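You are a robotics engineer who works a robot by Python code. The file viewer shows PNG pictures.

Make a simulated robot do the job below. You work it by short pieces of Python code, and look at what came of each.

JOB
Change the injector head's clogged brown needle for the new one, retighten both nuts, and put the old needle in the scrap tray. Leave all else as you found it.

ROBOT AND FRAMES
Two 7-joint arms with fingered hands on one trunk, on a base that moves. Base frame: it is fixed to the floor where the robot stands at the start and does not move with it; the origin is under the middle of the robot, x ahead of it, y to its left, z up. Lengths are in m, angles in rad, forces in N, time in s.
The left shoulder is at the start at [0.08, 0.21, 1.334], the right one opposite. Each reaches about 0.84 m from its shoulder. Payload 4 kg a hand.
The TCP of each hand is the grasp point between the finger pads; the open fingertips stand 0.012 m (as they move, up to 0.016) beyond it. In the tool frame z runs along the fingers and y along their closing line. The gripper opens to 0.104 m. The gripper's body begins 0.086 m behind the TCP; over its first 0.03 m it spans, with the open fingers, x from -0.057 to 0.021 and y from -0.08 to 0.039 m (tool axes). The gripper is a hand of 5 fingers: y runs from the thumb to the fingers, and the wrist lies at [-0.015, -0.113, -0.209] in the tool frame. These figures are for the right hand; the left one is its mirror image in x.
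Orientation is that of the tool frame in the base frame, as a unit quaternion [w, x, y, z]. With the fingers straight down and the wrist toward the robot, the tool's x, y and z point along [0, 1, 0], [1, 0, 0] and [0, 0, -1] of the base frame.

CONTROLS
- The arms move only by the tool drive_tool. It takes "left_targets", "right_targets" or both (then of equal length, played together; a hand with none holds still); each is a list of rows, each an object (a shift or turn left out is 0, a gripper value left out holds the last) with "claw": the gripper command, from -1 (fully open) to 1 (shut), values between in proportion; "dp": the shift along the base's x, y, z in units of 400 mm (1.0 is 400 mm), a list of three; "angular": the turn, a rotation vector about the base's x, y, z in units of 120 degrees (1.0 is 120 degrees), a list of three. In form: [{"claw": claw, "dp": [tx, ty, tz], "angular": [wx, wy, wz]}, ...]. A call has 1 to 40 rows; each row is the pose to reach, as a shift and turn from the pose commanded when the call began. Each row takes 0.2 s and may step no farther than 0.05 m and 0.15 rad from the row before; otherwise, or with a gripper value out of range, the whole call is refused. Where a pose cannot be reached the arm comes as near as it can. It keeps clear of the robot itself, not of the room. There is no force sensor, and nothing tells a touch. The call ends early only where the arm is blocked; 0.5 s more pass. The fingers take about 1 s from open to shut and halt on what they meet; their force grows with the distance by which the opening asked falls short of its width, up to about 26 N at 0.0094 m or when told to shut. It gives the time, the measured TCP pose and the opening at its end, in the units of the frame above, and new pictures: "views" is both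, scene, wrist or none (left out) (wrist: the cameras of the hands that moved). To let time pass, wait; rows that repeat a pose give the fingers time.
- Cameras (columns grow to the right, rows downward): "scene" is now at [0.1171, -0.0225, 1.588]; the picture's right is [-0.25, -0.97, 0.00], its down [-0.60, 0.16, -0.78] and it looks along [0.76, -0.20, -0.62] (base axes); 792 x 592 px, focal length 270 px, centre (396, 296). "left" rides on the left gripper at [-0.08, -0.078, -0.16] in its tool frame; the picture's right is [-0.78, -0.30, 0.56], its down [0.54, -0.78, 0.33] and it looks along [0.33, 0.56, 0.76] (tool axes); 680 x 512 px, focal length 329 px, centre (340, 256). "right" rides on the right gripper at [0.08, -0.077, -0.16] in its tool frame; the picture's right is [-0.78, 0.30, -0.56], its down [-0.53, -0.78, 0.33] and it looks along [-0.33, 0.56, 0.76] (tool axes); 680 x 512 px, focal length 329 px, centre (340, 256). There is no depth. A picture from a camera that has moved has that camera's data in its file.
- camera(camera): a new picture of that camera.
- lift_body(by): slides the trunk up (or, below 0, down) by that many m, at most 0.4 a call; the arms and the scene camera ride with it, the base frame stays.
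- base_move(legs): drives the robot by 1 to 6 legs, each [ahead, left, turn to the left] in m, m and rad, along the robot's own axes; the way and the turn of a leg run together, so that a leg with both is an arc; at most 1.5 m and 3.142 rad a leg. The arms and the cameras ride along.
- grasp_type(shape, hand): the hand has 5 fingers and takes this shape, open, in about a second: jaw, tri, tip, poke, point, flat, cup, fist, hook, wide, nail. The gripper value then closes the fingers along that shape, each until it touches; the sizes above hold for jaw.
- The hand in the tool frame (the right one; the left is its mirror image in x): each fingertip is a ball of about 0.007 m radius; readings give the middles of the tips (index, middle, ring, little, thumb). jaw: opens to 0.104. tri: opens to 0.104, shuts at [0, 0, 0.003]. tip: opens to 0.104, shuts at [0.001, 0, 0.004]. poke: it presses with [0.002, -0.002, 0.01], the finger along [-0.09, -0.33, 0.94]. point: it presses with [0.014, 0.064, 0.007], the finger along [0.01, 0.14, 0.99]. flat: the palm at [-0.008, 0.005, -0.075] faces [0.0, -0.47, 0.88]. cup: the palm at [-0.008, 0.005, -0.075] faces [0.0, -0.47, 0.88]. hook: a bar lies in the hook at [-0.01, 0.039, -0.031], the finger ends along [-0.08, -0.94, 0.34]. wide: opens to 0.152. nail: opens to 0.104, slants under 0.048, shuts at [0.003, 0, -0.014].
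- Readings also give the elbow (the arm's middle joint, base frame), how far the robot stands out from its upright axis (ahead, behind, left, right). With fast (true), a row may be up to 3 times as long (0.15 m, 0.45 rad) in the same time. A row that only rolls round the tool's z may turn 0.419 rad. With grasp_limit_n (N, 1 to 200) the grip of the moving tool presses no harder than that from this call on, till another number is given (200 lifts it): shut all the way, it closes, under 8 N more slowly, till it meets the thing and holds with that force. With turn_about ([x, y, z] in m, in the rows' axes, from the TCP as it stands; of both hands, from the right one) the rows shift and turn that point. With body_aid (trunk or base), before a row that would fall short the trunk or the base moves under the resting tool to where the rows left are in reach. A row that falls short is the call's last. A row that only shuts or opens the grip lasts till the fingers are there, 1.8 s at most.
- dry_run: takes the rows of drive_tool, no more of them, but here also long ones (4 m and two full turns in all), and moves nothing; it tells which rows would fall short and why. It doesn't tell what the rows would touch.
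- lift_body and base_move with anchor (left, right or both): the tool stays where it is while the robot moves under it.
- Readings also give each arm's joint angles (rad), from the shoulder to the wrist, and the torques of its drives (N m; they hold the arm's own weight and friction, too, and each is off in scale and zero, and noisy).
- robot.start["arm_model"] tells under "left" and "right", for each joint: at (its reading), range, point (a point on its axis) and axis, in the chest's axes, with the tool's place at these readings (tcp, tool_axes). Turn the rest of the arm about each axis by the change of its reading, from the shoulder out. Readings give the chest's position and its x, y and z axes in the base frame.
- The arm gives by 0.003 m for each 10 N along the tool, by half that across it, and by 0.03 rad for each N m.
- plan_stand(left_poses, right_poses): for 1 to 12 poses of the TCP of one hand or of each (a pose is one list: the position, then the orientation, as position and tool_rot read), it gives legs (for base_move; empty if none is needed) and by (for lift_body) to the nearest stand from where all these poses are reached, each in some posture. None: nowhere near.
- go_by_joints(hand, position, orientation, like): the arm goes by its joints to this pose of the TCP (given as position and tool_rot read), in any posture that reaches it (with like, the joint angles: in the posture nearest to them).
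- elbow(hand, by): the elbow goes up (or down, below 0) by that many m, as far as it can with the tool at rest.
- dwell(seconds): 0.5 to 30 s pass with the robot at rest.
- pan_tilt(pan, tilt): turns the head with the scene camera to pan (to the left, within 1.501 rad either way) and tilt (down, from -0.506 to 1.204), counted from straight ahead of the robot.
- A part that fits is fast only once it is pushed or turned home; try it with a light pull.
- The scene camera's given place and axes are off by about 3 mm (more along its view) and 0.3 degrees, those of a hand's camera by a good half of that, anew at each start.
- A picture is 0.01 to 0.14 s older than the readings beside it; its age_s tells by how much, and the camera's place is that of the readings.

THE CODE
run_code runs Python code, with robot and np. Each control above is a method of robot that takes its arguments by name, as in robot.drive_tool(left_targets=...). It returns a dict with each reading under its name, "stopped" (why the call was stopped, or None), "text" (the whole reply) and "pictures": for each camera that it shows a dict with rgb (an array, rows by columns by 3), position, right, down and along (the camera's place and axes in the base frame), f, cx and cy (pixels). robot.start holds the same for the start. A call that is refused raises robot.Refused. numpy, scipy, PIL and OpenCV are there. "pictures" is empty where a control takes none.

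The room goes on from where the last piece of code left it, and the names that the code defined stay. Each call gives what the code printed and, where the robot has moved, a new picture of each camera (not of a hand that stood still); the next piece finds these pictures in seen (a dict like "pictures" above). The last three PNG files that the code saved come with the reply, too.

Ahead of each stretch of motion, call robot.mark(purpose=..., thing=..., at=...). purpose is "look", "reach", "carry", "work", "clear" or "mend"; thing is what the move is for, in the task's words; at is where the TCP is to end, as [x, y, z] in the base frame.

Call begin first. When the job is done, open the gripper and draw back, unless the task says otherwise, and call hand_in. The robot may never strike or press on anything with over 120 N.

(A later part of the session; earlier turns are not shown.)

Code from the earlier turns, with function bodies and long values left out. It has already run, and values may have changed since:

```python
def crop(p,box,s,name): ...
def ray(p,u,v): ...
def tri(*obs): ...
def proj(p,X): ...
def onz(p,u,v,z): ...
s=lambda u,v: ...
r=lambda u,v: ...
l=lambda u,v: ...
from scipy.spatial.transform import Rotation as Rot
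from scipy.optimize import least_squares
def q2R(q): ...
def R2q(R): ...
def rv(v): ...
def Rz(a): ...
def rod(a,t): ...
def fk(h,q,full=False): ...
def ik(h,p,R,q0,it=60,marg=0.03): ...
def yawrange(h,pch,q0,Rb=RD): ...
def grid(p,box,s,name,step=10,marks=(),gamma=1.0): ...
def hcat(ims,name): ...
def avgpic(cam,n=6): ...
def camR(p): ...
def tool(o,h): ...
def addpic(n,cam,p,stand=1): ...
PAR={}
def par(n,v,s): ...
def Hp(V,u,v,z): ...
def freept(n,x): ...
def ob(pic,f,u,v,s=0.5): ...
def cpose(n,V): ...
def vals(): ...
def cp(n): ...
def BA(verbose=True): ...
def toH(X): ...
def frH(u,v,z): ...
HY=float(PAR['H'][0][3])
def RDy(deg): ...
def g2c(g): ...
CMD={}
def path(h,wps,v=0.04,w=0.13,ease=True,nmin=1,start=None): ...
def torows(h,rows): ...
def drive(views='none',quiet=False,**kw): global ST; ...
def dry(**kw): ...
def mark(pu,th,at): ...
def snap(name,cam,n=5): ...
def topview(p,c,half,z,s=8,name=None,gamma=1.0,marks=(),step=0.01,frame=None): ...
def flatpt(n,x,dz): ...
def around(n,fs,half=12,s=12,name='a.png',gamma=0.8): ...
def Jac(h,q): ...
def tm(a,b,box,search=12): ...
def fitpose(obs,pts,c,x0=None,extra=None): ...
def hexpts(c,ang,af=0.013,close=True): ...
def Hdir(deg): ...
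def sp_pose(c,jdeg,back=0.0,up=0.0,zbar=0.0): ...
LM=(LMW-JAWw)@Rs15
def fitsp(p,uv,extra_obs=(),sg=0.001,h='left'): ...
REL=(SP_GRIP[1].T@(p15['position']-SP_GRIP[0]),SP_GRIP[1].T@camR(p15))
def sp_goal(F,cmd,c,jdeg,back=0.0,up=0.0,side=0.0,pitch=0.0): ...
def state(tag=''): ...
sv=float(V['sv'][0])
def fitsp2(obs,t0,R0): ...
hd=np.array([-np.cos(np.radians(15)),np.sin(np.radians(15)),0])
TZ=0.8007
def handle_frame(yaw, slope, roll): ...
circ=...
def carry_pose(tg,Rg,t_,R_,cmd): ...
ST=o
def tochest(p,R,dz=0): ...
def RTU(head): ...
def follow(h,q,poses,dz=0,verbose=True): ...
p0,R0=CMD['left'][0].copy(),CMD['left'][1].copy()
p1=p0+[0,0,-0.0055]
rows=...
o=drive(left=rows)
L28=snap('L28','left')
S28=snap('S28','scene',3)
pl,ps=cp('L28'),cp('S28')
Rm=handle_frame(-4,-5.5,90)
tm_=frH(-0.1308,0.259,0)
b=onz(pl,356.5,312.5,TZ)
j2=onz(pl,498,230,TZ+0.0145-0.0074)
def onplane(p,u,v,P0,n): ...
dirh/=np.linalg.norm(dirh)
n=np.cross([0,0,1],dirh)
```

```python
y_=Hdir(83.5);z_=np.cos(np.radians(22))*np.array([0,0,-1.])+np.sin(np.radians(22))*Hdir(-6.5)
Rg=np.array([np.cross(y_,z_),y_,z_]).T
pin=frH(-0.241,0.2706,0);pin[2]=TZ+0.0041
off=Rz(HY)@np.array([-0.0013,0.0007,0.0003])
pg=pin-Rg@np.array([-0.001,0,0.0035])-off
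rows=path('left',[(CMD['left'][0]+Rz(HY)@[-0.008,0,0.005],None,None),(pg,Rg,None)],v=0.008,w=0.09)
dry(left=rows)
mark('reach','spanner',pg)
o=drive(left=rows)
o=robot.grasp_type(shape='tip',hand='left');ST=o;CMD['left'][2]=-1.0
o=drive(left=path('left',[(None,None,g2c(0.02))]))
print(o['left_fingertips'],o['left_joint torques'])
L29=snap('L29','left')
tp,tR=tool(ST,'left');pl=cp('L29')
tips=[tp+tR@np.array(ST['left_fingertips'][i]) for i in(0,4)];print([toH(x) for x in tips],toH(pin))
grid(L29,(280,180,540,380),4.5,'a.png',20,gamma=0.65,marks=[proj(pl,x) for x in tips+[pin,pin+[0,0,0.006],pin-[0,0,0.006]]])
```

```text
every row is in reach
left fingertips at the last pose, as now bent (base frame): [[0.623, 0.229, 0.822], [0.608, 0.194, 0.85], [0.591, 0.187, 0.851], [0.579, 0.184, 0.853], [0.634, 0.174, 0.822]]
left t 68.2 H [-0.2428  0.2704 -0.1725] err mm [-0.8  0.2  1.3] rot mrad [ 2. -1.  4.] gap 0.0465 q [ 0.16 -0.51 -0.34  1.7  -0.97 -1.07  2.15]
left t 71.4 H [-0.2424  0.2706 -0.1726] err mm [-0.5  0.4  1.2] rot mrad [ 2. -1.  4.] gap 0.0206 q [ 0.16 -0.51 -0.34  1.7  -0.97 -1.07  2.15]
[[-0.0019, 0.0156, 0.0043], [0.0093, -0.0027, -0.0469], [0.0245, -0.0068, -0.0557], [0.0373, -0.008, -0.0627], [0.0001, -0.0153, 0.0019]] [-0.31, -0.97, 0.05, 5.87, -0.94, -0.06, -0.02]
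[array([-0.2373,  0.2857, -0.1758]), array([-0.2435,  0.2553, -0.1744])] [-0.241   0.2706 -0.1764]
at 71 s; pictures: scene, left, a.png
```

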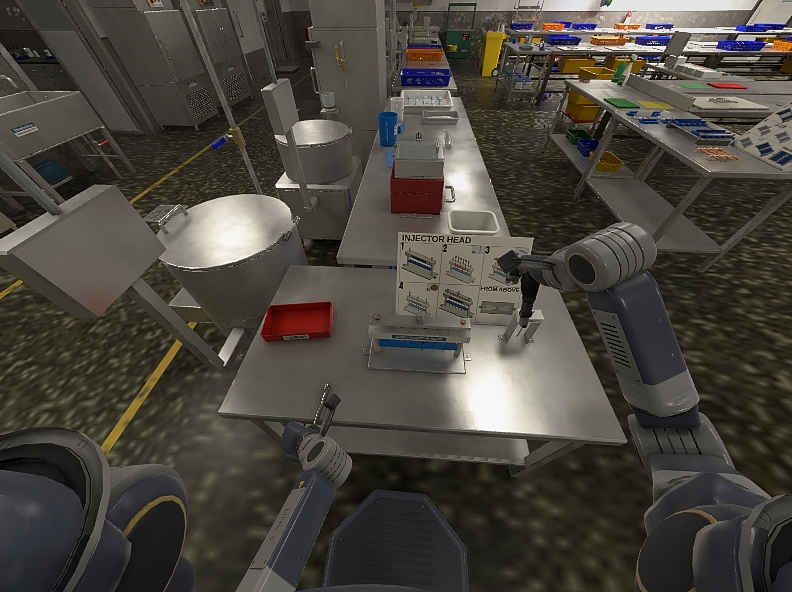

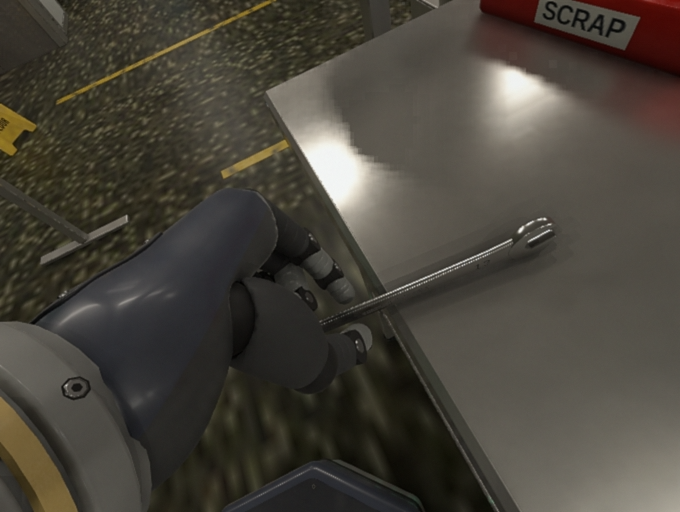

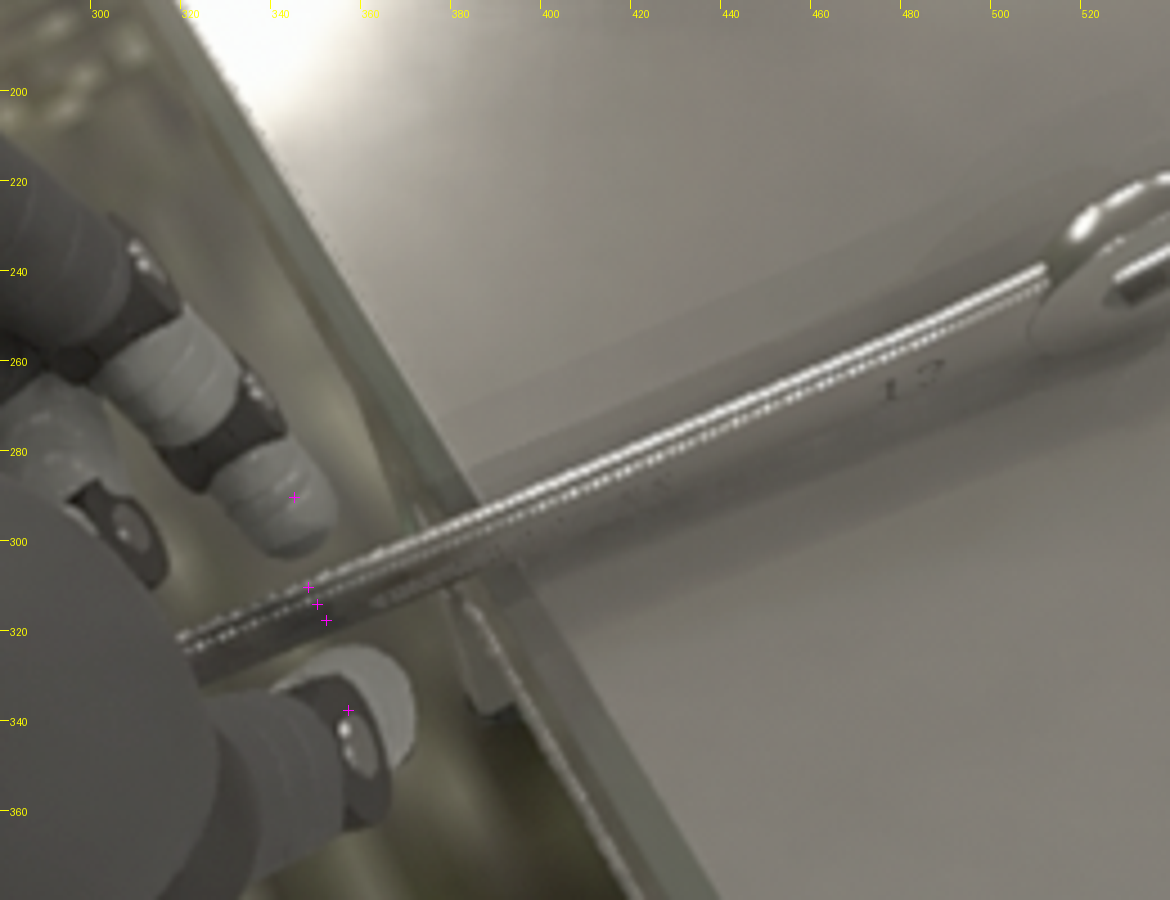

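```python
pg=CMD['left'][0]+[0,0,-0.0005]
o=drive(left=[(pg,Rg,g2c(0.014)),(pg,Rg,g2c(0.009)),(pg,Rg,g2c(0.004)),(pg,Rg,1.0),(pg,Rg,1.0),(pg,Rg,1.0)])
print(o['left_fingertips'],o['left_joint torques'])
L30=snap('L30','left');pl=cp('L30');tp,tR=tool(ST,'left')
tips=[tp+tR@np.array(ST['left_fingertips'][i]) for i in(0,4)];print([toH(x) for x in tips],toH(pin))
grid(L30,(280,200,570,380),4.5,'a.png',20,gamma=0.65,marks=[proj(pl,x) for x in tips])
```

```text
left t 73.7 H [-0.2424  0.2706 -0.1727] err mm [-0.5  0.4  1.6] rot mrad [ 2. -1.  4.] gap 0.0065 q [ 0.16 -0.51 -0.34  1.7  -0.97 -1.07  2.15]
[[-0.0018, 0.0068, 0.0032], [0.0081, -0.0029, -0.0554], [0.025, -0.0067, -0.0639], [0.0363, -0.0071, -0.0692], [-0.0008, -0.0059, 0.001]] [-0.41, -1.2, 0.14, 5.72, -1.01, 0.0, -0.04]
[array([-0.2388,  0.277 , -0.175 ]), array([-0.2419,  0.2646, -0.1733])] [-0.241   0.2706 -0.1764]
at 74 s; pictures: scene, left, a.png
```

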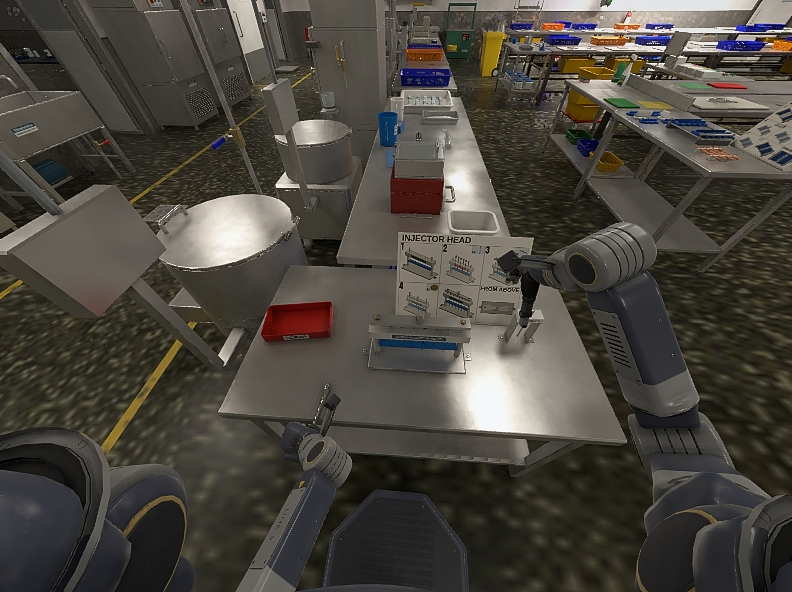

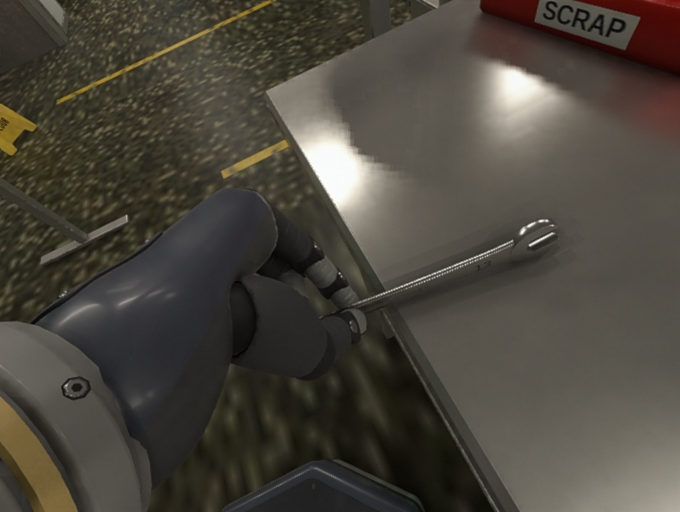

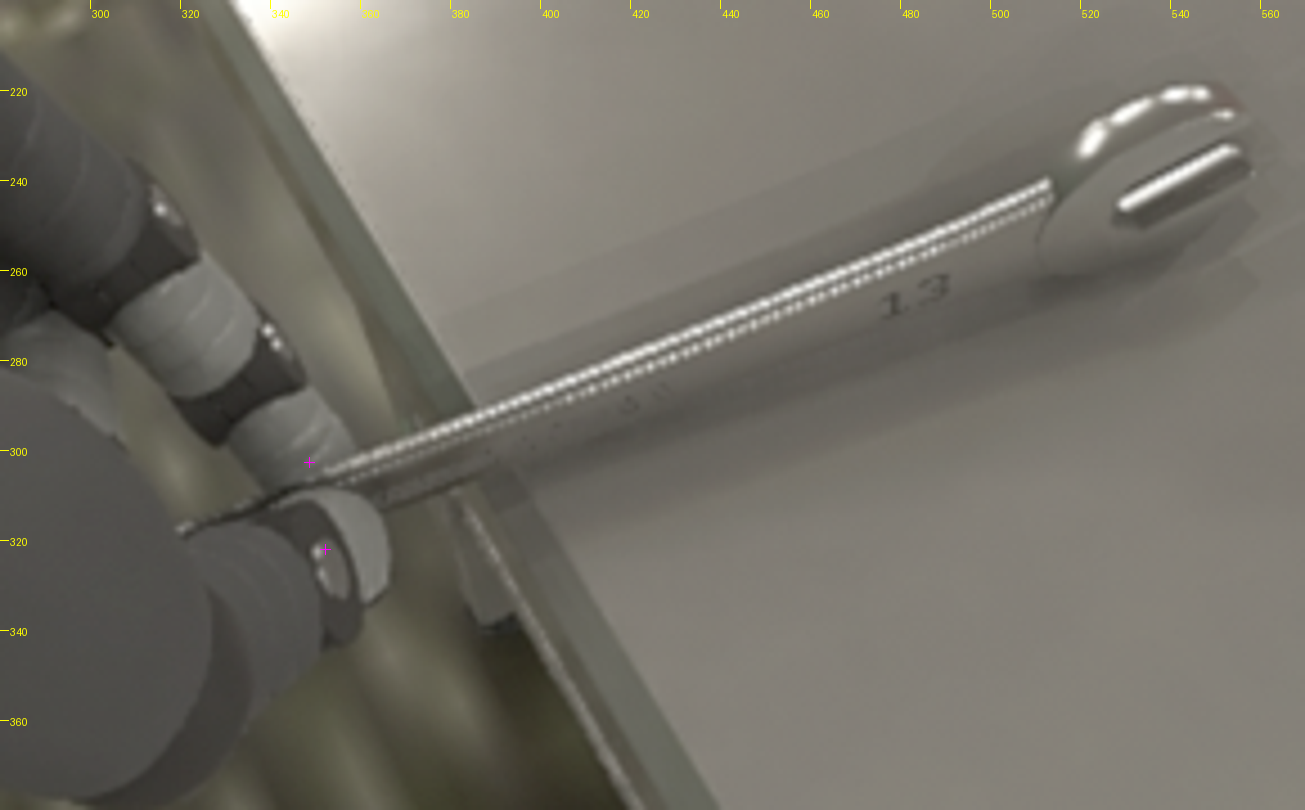

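```python
p0=CMD['left'][0].copy();pg=p0+[0,0,-0.0026]
mark('mend','spanner',pg)
o=drive(left=[(p0,Rg,g2c(0.013)),(p0,Rg,g2c(0.013)),(p0+[0,0,-0.0013],Rg,g2c(0.013)),(pg,Rg,g2c(0.013)),(pg,Rg,g2c(0.009)),(pg,Rg,g2c(0.004)),(pg,Rg,1.0),(pg,Rg,1.0),(pg,Rg,1.0)])
print(o['left_fingertips'],o['left_joint torques'])
L31=snap('L31','left');pl=cp('L31');tp,tR=tool(ST,'left')
tips=[tp+tR@np.array(ST['left_fingertips'][i]) for i in(0,4)];print([toH(x) for x in tips],toH(pin))
grid(L31,(280,200,570,380),4.5,'a.png',20,gamma=0.65,marks=[proj(pl,x) for x in tips])
```

```text
left t 76.6 H [-0.2438  0.2705 -0.1774] err mm [-1.9  0.3 -0.5] rot mrad [ 2. -1.  4.] gap 0.0057 q [ 0.16 -0.51 -0.33  1.68 -0.98 -1.06  2.16]
[[-0.0018, 0.0068, 0.0032], [0.008, -0.0028, -0.0572], [0.025, -0.0051, -0.0639], [0.0363, -0.0071, -0.0692], [-0.0005, -0.0059, 0.0008]] [-0.36, -1.13, -0.22, 5.58, -0.96, -0.08, -0.03]
[array([-0.2402,  0.2769, -0.1797]), array([-0.2437,  0.2645, -0.1779])] [-0.241   0.2706 -0.1764]
at 77 s; pictures: scene, left, a.png
```

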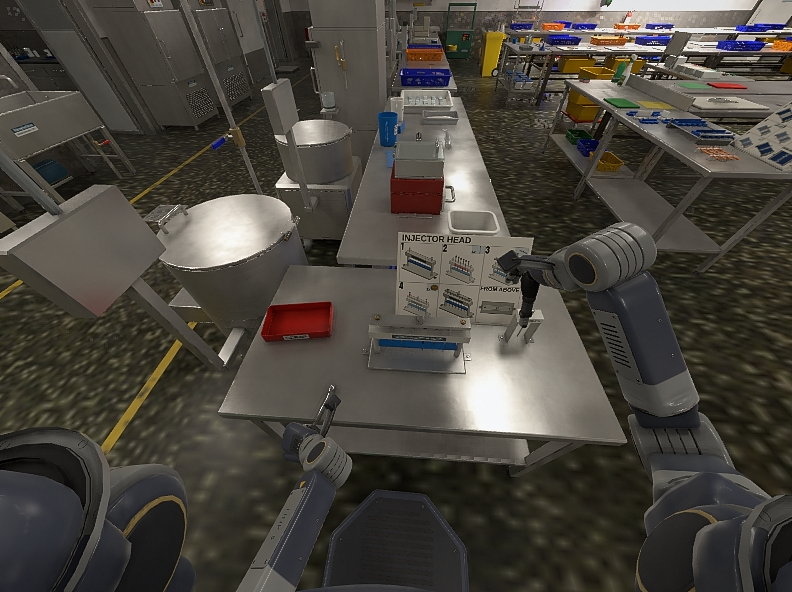

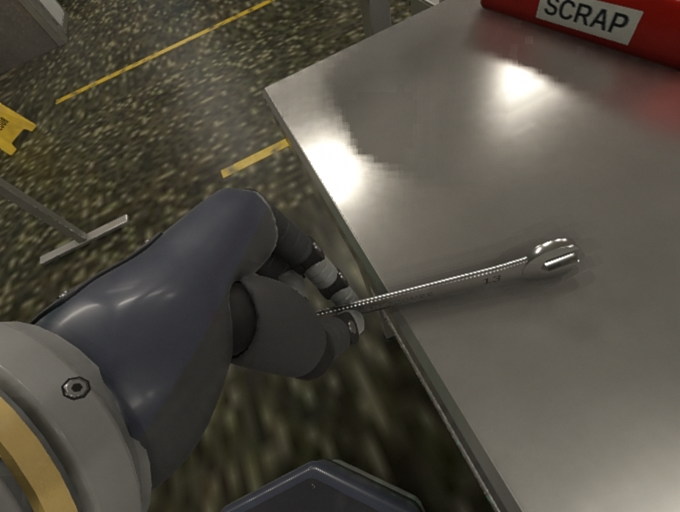

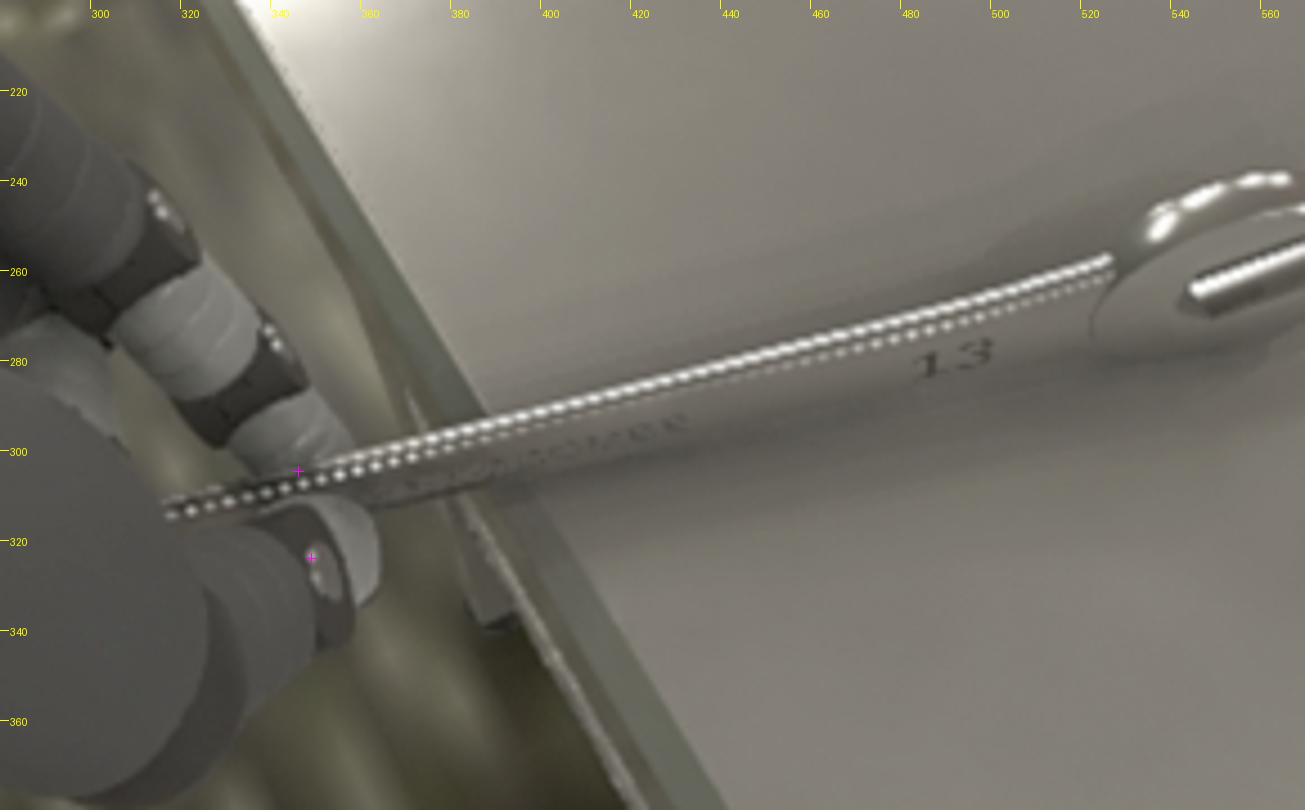

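```python
grid(L31,(475,225,595,300),11,'a.png',10,gamma=0.6)
```

```text
at 77 s; pictures: a.png
```

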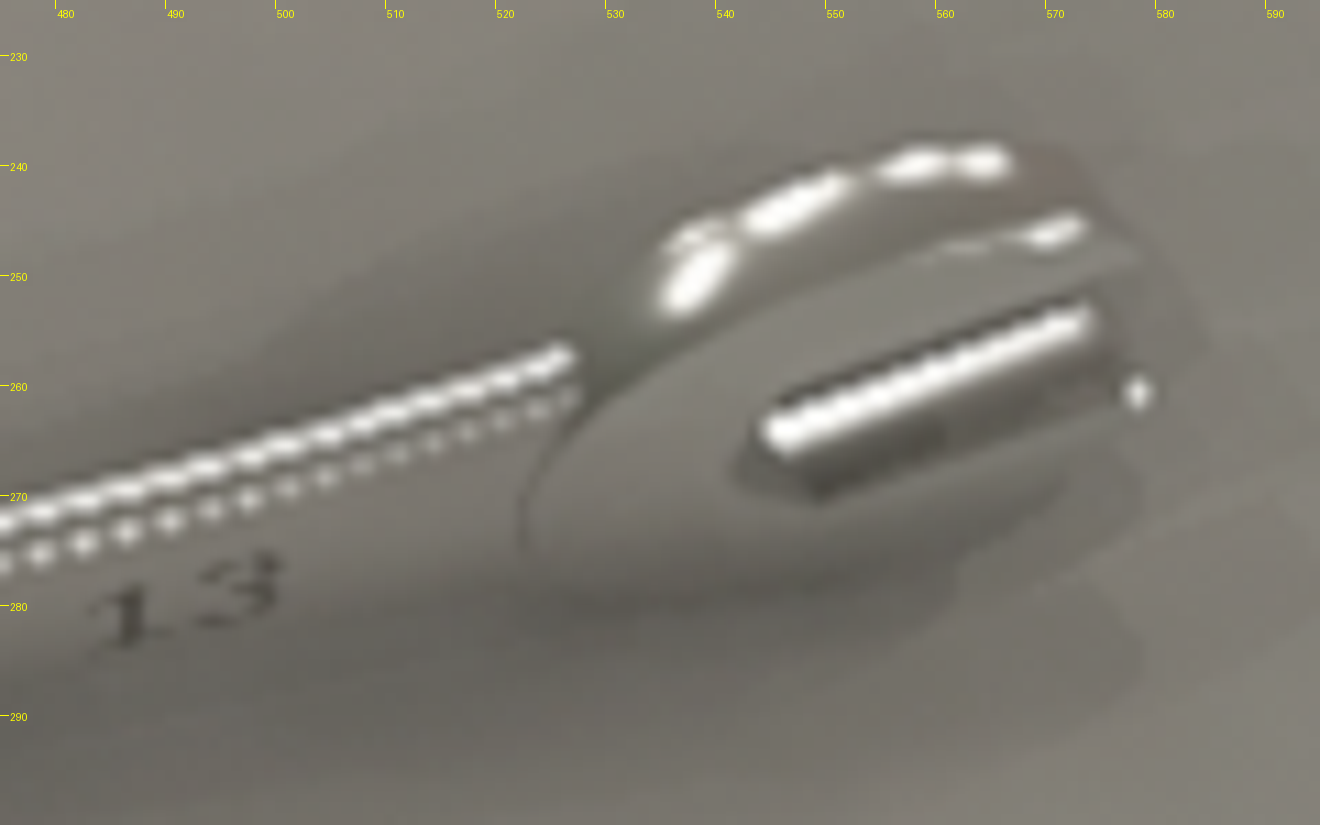

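```python
PIN_T=np.array([-0.001,0.0005,0.002])
def toolof(p):
    Rt=camR(p)@REL[1].T;return p['position']-Rt@REL[0],Rt
def fitsp3(p,uv,R0,d0=0.110,sd_=0.002,extra=(),zc=None):
    tt,Rt=toolof(p);g=tt+Rt@PIN_T
    def pose(x):
        R=rv(x[3:])@R0;return g+R@x[:3]-R@(hd*d0+[0,0,0.003]),R
    def res(x):
        t,R=pose(x);out=[]
        for i,q in uv.items(): out+=list((proj(p,t+R@LM[i])-q)/0.8)
        for pp_,X,q in extra: out+=list((proj(pp_,t+R@X)-q)/0.8)
        if zc is not None: out.append((toH(t)[2]+(circ@R.T)[:,2].min()-zc)/0.0007)
        return np.r_[out,x[:3]/[sd_,sd_,0.001],x[3:]/0.5]
    r_=least_squares(res,np.zeros(6),x_scale=[1e-3]*3+[1e-2]*3);t,R=pose(r_.x)
    e=Rot.from_matrix(Rz(-HY)@R@Rz(np.radians(-15))).as_euler('ZYX',degrees=True)
    print('jaw at',(toH(t)*1e3).round(1),'handle yaw,slope,roll',e.round(1),'shift',(r_.x[:3]*1e3).round(1),'res',(r_.fun[:-6]*0.8).round(1))
    print('  in tool',(Rt.T@(t-tt)*1e3).round(1),'normal',(Rt.T@R[:,2]).round(3))
    return t,R
t31,R31=fitsp3(cp('L31'),{0:(577,247.5),1:(578.3,260.5),2:(486.3,283),3:(544,262.5),4:(549.5,270.5),5:(527.5,261.5),6:(529,279)},handle_frame(-13,-4,85),zc=TZ-PAR['H'][0][2])
cmd31=(CMD['left'][0].copy(),CMD['left'][1].copy())
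e31=Rot.from_matrix(Rz(-HY)@R31@Rz(np.radians(-15))).as_euler('ZYX',degrees=True)
gS=hd*0.110+[0,0,0.003];g31=t31+R31@gS
wps=[]
for s_ in np.linspace(0,1,13)[1:]:
    Rk=handle_frame(e31[0]+(0-e31[0])*s_,e31[1]*(1-s_),e31[2]*(1-s_))
    gk=g31+[0,0,0.010*min(1,s_*2)]
    wps.append((*carry_pose(gk-Rk@gS,Rk,t31,R31,cmd31),None))
print(Rz(-HY)@wps[-1][1])
rows=path('left',wps,v=0.02,w=0.11)
out=follow('left',np.array(ST['left_joint angles']),[(a,b) for a,b,_ in rows[::2]])
dry(left=rows)
```

```text
jaw at [-133.4  242.2 -166.9] handle yaw,slope,roll [-16.5  -6.   86.2] shift [ 1.1 -0.1  0.1] res [ 0.1 -0.8  1.  -0.8 -2.6  0.4  3.1 -1.9  0.6  1.3 -1.4  2.  -1.3 -0.5 -1.4]
  in tool [-106.7  -16.6   32. ] normal [ 0.148 -0.98  -0.136]
[[-0.9472 -0.1735  0.2695]
 [-0.2869  0.0843 -0.9542]
 [ 0.1429 -0.9812 -0.1296]]
[-0.242  0.27  -0.176] [ 0.17 -0.5  -0.3   1.72 -0.88 -1.05  2.07] 0.0 elbow [-0.08  0.19 -0.25]
[-0.242  0.27  -0.173] [ 0.2  -0.48 -0.18  1.8  -0.51 -1.07  1.79] 0.0 elbow [-0.08  0.18 -0.26]
[-0.242  0.271 -0.17 ] [ 0.23 -0.42 -0.04  1.83 -0.17 -1.16  1.55] 0.0 elbow [-0.06  0.18 -0.27]
[-0.242  0.271 -0.167] [ 0.27 -0.34  0.09  1.79  0.11 -1.31  1.37] 0.0 elbow [-0.04  0.18 -0.28]
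[-0.242  0.271 -0.166] [ 0.32 -0.25  0.2   1.69  0.31 -1.46  1.23] 0.0 elbow [-0.01  0.18 -0.29]
[-0.241  0.272 -0.167] [ 0.38 -0.15  0.3   1.55  0.45 -1.6   1.13] 0.0 elbow [ 0.02  0.18 -0.29]
[-0.242  0.272 -0.167] [ 0.44 -0.05  0.38  1.36  0.53 -1.73  1.05] 0.0002 elbow [ 0.05  0.19 -0.3 ]
[-0.242  0.272 -0.167] [ 0.48  0.03  0.43  1.21  0.56 -1.81  0.99] 0.0001 elbow [ 0.07  0.2  -0.3 ]
every row is in reach
left fingertips at the last pose, as now bent (base frame): [[0.635, 0.203, 0.807], [0.596, 0.247, 0.826], [0.579, 0.244, 0.832], [0.568, 0.242, 0.836], [0.635, 0.203, 0.821]]
at 77 s; pictures: scene
```

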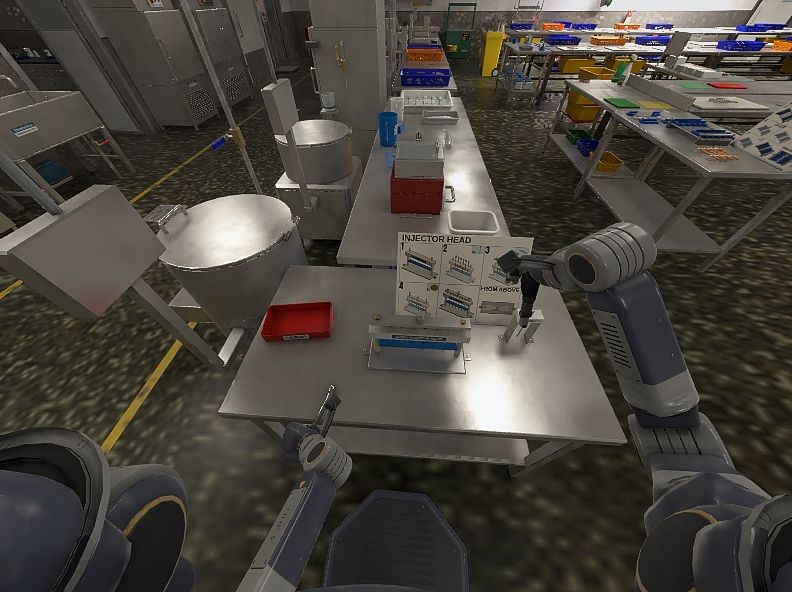

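```python
mark('carry','spanner',rows[-1][0])
o=drive(left=rows)
print(o['left_fingertips'],o['left_joint torques'])
L32=snap('L32','left');S32=snap('S32','scene',3)
hcat([grid(L32,(300,200,610,380),3,None,20,gamma=0.65),grid(S32,(285,370,345,450),6,None,10,gamma=0.7)],'a.png')
```

```text
left t 80.1 H [-0.2418  0.2729 -0.1652] err mm [-0.3  0.8  1.8] rot mrad [ 4. -4.  2.] gap 0.0056 q [ 0.5   0.03  0.42  1.22  0.56 -1.81  0.99]
[[-0.0018, 0.0068, 0.0032], [0.0086, -0.0026, -0.0586], [0.0263, -0.0041, -0.0644], [0.037, -0.0054, -0.0704], [-0.0012, -0.0048, 0.0009]] [-0.16, 3.93, 0.39, 4.89, 0.7, -0.84, -0.03]
at 80 s; pictures: scene, left, a.png
```

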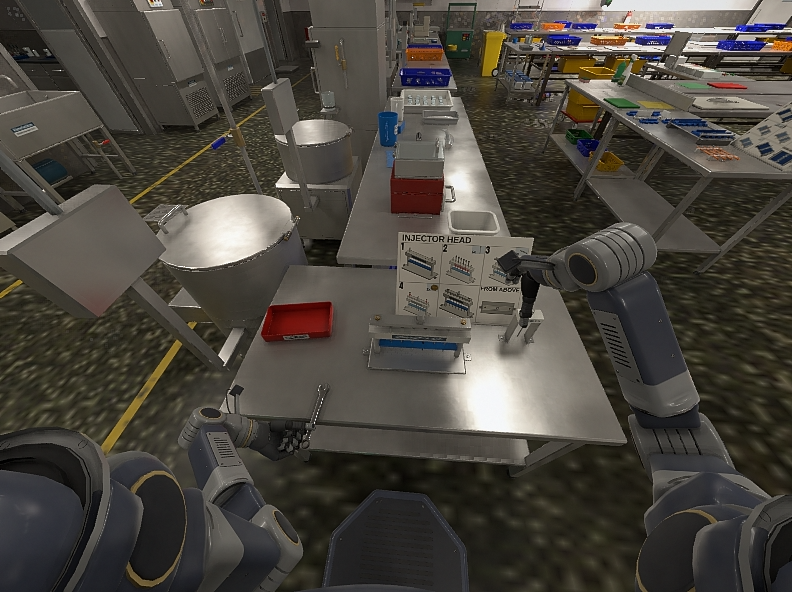

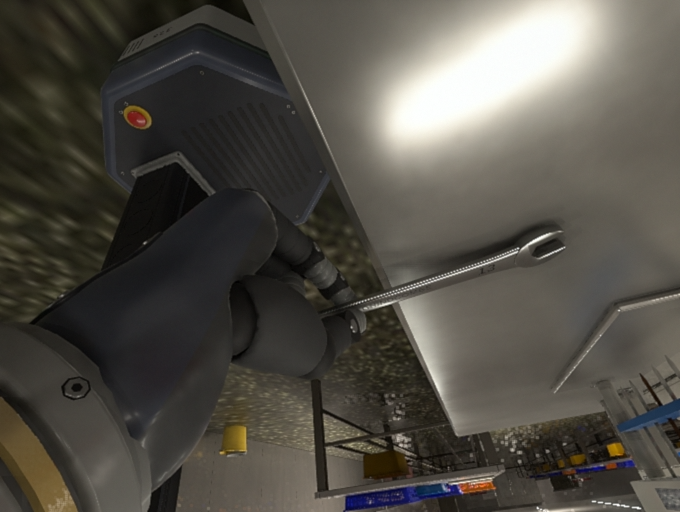

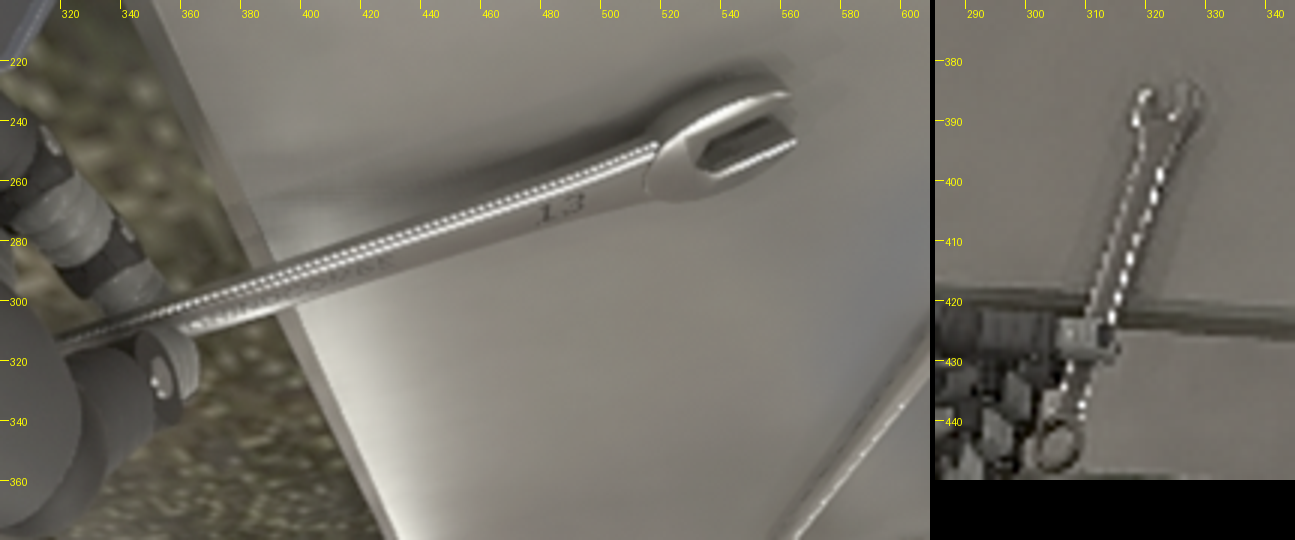

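```python
p1=CMD['left'][0]+[0,0,0.025]
mark('carry','spanner',p1)
o=drive(left=path('left',[(p1,None,None)],v=0.007))
print(o['left_fingertips'],o['left_joint torques'])
L33=snap('L33','left');S33=snap('S33','scene',3)
hcat([grid(L33,(460,180,590,290),7,None,10,gamma=0.65),grid(S33,(285,370,345,450),9,None,10,gamma=0.7)],'a.png')
```

```text
left t 81.6 H [-0.2417  0.2732 -0.1421] err mm [-0.2  1.1 -0.1] rot mrad [ 3. -1. -0.] gap 0.0057 q [ 0.5   0.01  0.41  1.32  0.59 -1.88  1.04]
[[-0.001, 0.0068, 0.0037], [0.0086, -0.0026, -0.0586], [0.0263, -0.0041, -0.0644], [0.037, -0.0054, -0.0704], [-0.0029, -0.0054, 0.0014]] [0.09, 4.72, 0.47, 4.86, 0.72, -0.77, -0.08]
at 82 s; pictures: scene, left, a.png
```

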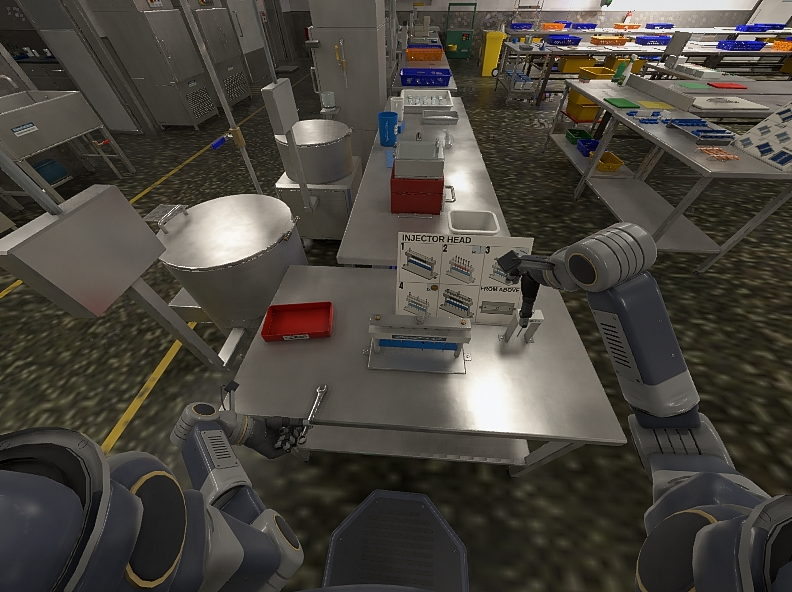

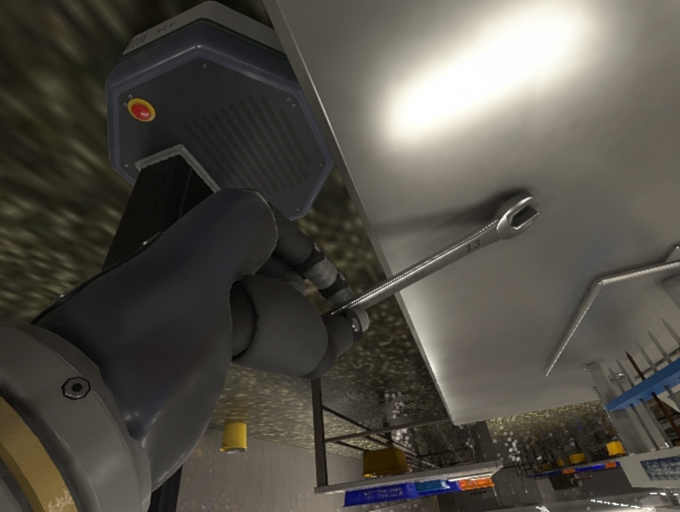

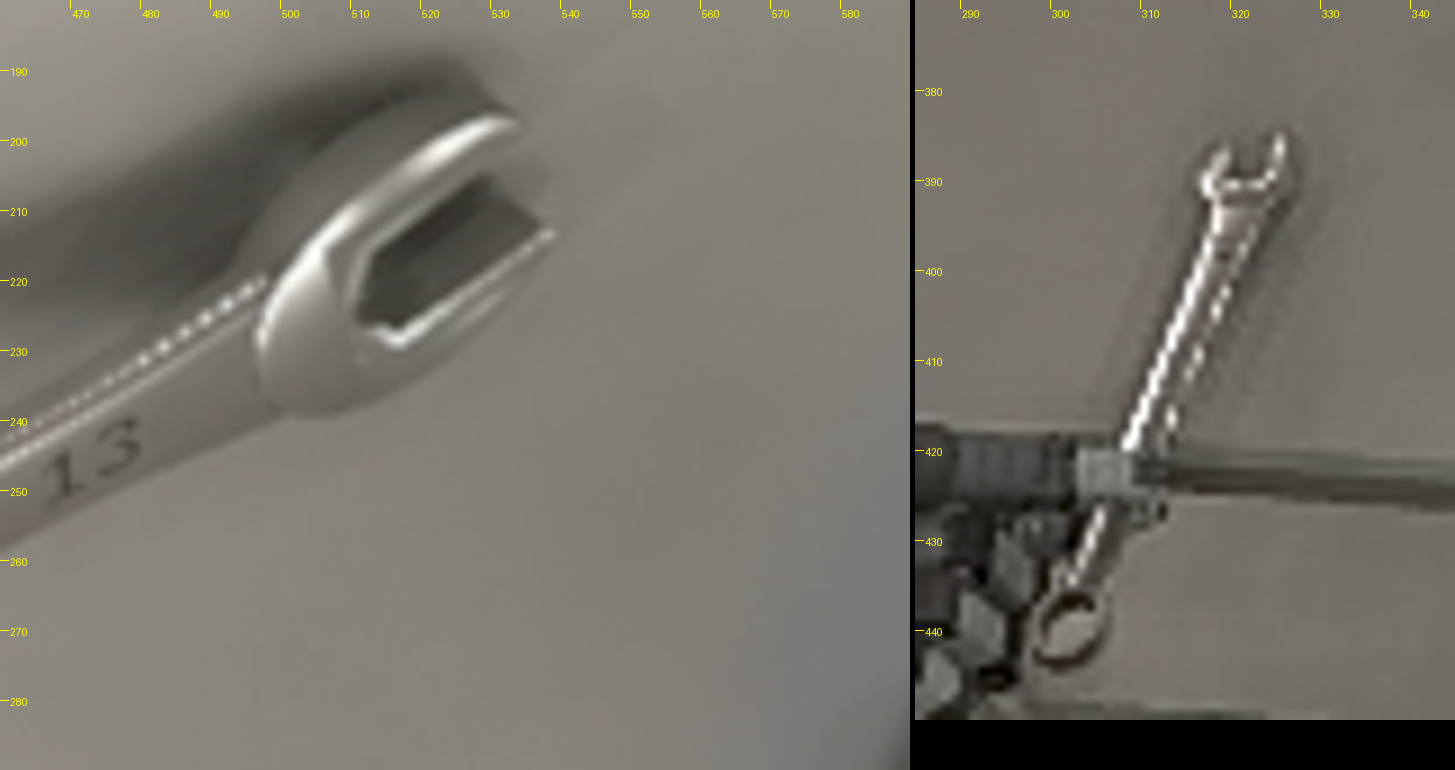

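```python
RING=hd*0.148+[0,0,0.009]
t33,R33=fitsp3(cp('L33'),{0:(533,197.5),1:(538.7,213.3),2:(470,250),3:(511.5,216),4:(517,228.5),5:(497.5,222.5),6:(501,239)},handle_frame(0,15,0),extra=[(cp('S33'),LM[0],(319.5,386.5)),(cp('S33'),LM[1],(325.5,385.5))])
print('lowest',t33[2]+(circ@R33.T)[:,2].min()-TZ, proj(cp('S33'),t33+R33@RING))
t32,R32=fitsp3(cp('L32'),{0:(563,231),1:(565,246.7),2:(481,273.3),3:(534.5,249),4:(539,258.5),5:(518.5,249.5),6:(521,266.5)},handle_frame(0,5,0),extra=[(cp('S32'),LM[0],(320.7,385)),(cp('S32'),LM[1],(326.7,384))])
print('lowest',t32[2]+(circ@R32.T)[:,2].min()-TZ, proj(cp('S32'),t32+R32@RING))
```

```text
jaw at [-131.7  269.5 -180. ] handle yaw,slope,roll [-1.6 17.8 -6.8] shift [ 3.6 -0.3 -0.1] res [-0.   0.1 -1.4 -1.4 -2.7  1.1  2.  -0.3  0.9 -0.1  0.2 -0.4  0.5  1.3  1.2 -0.6  0.2 -0.6]
  in tool [-107.    18.1   38.9] normal [-0.184 -0.971 -0.151]
lowest -0.003000524065964738 [303.2004 435.438 ]
jaw at [-128.1  267.4 -182.7] handle yaw,slope,roll [-2.1  5.7 -3.4] shift [ 2.1 -0.9 -0.3] res [-0.2  0.5  0.1 -1.3 -1.4  0.5  2.3 -2.2  0.7  0.5 -0.5  1.2 -1.5  1.1  1.2 -0.1  0.1  0. ]
  in tool [-107.1   -5.4   38.4] normal [ 0.03  -0.986 -0.162]
lowest -0.0036700811632705 [306.5293 441.0761]
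at 82 s; pictures: none, as the robot has not moved
```

```python
p0,R0=CMD['left'][0].copy(),CMD['left'][1].copy()
D=rv(-np.radians(15)*Hdir(88))
rows=path('left',[(p0,D@R0,None)],w=0.05)
dry(left=rows)
o=drive(left=rows)
print(o['left_fingertips'],o['left_joint torques'])
L34=snap('L34','left');S34=snap('S34','scene',3)
hcat([grid(L34,(440,160,570,270),7,None,10,gamma=0.65),grid(S34,(285,370,345,450),9,None,10,gamma=0.7)],'a.png')
```

```text
every row is in reach
left fingertips at the last pose, as now bent (base frame): [[0.636, 0.203, 0.833], [0.593, 0.248, 0.844], [0.575, 0.243, 0.844], [0.562, 0.242, 0.844], [0.636, 0.205, 0.845]]
left t 83.6 H [-0.2414  0.273  -0.142 ] err mm [ 0.1  0.9 -0. ] rot mrad [-2. -0.  8.] gap 0.0057 q [ 0.53 -0.05  0.45  1.29  0.74 -1.78  0.8 ]
[[-0.001, 0.0068, 0.0037], [0.0086, -0.0026, -0.0586], [0.0263, -0.0041, -0.0644], [0.037, -0.0054, -0.0704], [-0.0021, -0.0053, 0.0014]] [-0.01, 3.58, 0.3, 5.3, 0.8, -0.76, -0.04]
at 84 s; pictures: scene, left, a.png
```

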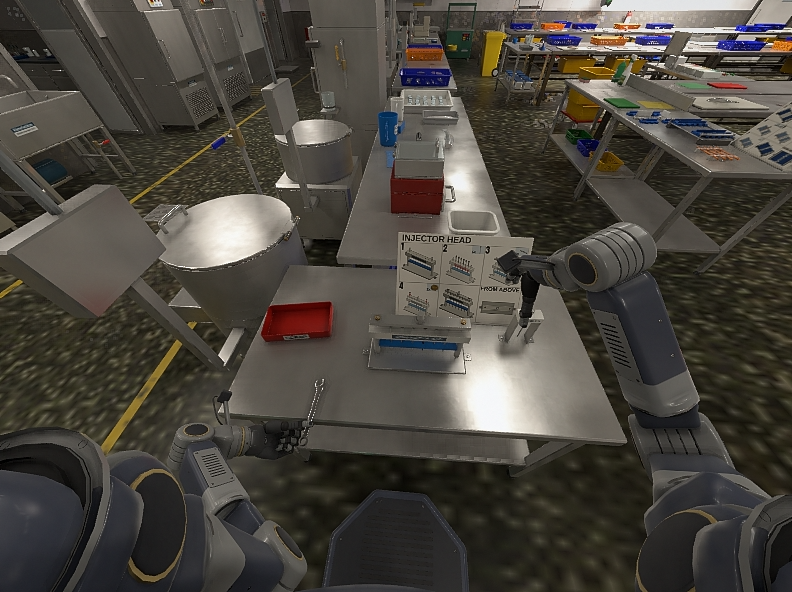

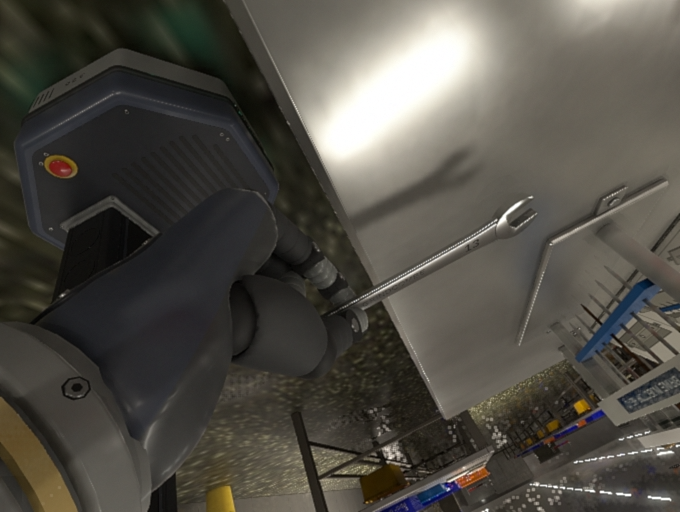

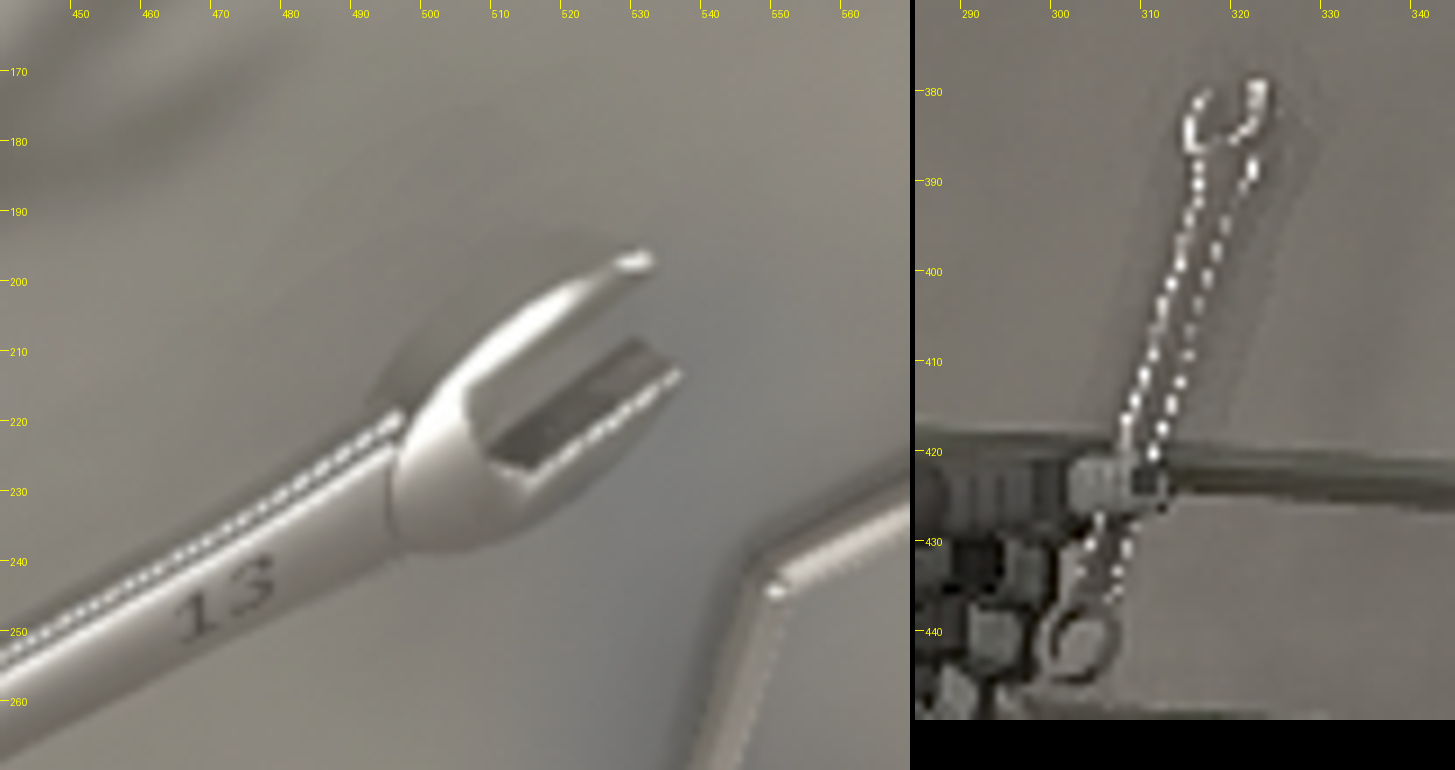

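```python
t34,R34=fitsp3(cp('L34'),{0:(532.5,197),1:(537,213.3),2:(468,250),3:(509,216),4:(515.5,228),5:(496.5,222.5),6:(498.5,239)},handle_frame(0,3,0),d0=0.108,extra=[(cp('S34'),LM[0],(317.3,380)),(cp('S34'),LM[1],(323.2,379))])
cmd34=(CMD['left'][0].copy(),CMD['left'][1].copy())
pp,RR=sp_goal((t34,R34),cmd34,(0,sv),0,0.027,0.008,pitch=1.5)
p0=CMD['left'][0]
rows=path('left',[(p0+[0,0,0.05]+0.08*(pp-p0)*[1,1,0],None,None),(np.r_[(p0+0.6*(pp-p0))[:2],pp[2]],RR,None),(np.r_[(p0+0.85*(pp-p0))[:2],pp[2]+0.006],RR,None),(pp,RR,None)],v=0.022,w=0.06)
rr=path('right',[(frH(-0.03,-0.16,0.15),RDy(20),None)],v=0.008,w=0.04)
print(len(rows),len(rr));follow('left',np.array(ST['left_joint angles']),[(a,b) for a,b,_ in rows[::3]]+[rows[-1][:2]])
n=max(len(rows),len(rr));dry(left=rows+[rows[-1]]*(n-len(rows)),right=rr+[rr[-1]]*(n-len(rr)))
```

```text
jaw at [-127.3  270.7 -150.8] handle yaw,slope,roll [-1.2  2.7 -5.3] shift [ 4.5  0.5 -0.2] res [-0.6  0.6 -1.2 -1.8 -2.7  1.   3.  -0.2  0.6  0.1 -0.4 -0.3  1.   0.8  1.1  0.   0.2 -0.1]
  in tool [-106.3   17.8   36.9] normal [-0.171 -0.978 -0.121]
13 11
[-0.24   0.27  -0.131] [ 0.52 -0.06  0.44  1.34  0.75 -1.8   0.84] 0.0 elbow [ 0.05  0.19 -0.3 ]
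[-0.224  0.25  -0.073] [ 0.47 -0.08  0.37  1.56  0.82 -1.88  1.02] 0.0002 elbow [ 0.04  0.18 -0.3 ]
[-0.199  0.219 -0.024] [ 0.4  -0.02  0.28  1.7   0.83 -1.95  1.18] 0.0002 elbow [ 0.06  0.2  -0.3 ]
[-0.17   0.183  0.016] [ 0.35  0.08  0.16  1.76  0.84 -1.98  1.35] 0.0002 elbow [ 0.08  0.21 -0.3 ]
[-0.138  0.143  0.014] [ 0.25  0.12  0.08  1.7   0.83 -1.85  1.46] 0.0001 elbow [ 0.09  0.21 -0.3 ]
[-0.138  0.143  0.014] [ 0.25  0.12  0.08  1.7   0.83 -1.85  1.46] 0.0001 elbow [ 0.09  0.21 -0.3 ]
every row is in reach
left fingertips at the last pose, as now bent (base frame): [[0.773, 0.111, 0.989], [0.742, 0.164, 1.004], [0.723, 0.163, 1.004], [0.711, 0.165, 1.004], [0.772, 0.111, 1.001]]
right fingertips at the last pose, as now bent (base frame): [[1.005, -0.105, 1.129], [1.016, -0.118, 1.128], [1.026, -0.131, 1.132], [1.034, -0.144, 1.151], [0.915, -0.18, 1.129]]
at 84 s; pictures: scene
```

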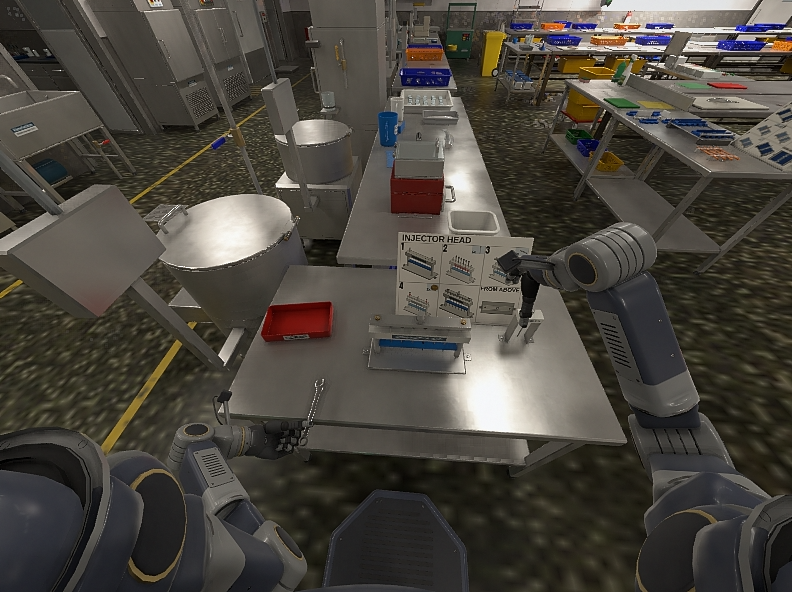

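```python
rows=path('left',[(p0+[0,0,0.05]+0.08*(pp-p0)*[1,1,0],None,None),(np.r_[(p0+0.6*(pp-p0))[:2],pp[2]],RR,None),(np.r_[(p0+0.85*(pp-p0))[:2],pp[2]+0.004],RR,None),(pp,RR,None)],v=0.017,w=0.05)
mark('carry','spanner',pp)
o=drive(left=rows,right=rr)
print(o['left_fingertips'],o['left_joint torques'])
L35=snap('L35','left');S35=snap('S35','scene',3);R4=snap('R4','right')
c=proj(cp('R4'),frH(-0.02,sv,0.005))
hcat([grid(L35,(450,150,600,270),5,None,10,gamma=0.65),grid(R4,(c[0]-45,c[1]-40,c[0]+45,c[1]+50),7,None,10,gamma=0.7)],'a.png')
```

```text
left t 88.2 H [-0.1387  0.1427  0.0156] err mm [-0.9 -0.4  1.4] rot mrad [ 0. -4.  1.] gap 0.0056 q [ 0.22  0.12  0.13  1.71  0.83 -1.85  1.45]
right t 88.2 H [-0.0304 -0.1588  0.15  ] err mm [-0.4  1.2  0. ] rot mrad [ 0. -3. -1.] gap 0.1035 q [ 0.74  0.92 -0.89  1.8   0.78 -1.61  0.18]
[[-0.0025, 0.0071, 0.003], [0.0086, -0.0026, -0.0586], [0.0263, -0.0041, -0.0644], [0.037, -0.0054, -0.0704], [-0.0002, -0.0054, 0.0008]] [0.09, 6.22, 0.7, 5.41, 1.03, 0.09, -0.09]
at 88 s; pictures: scene, right, left, a.png
```

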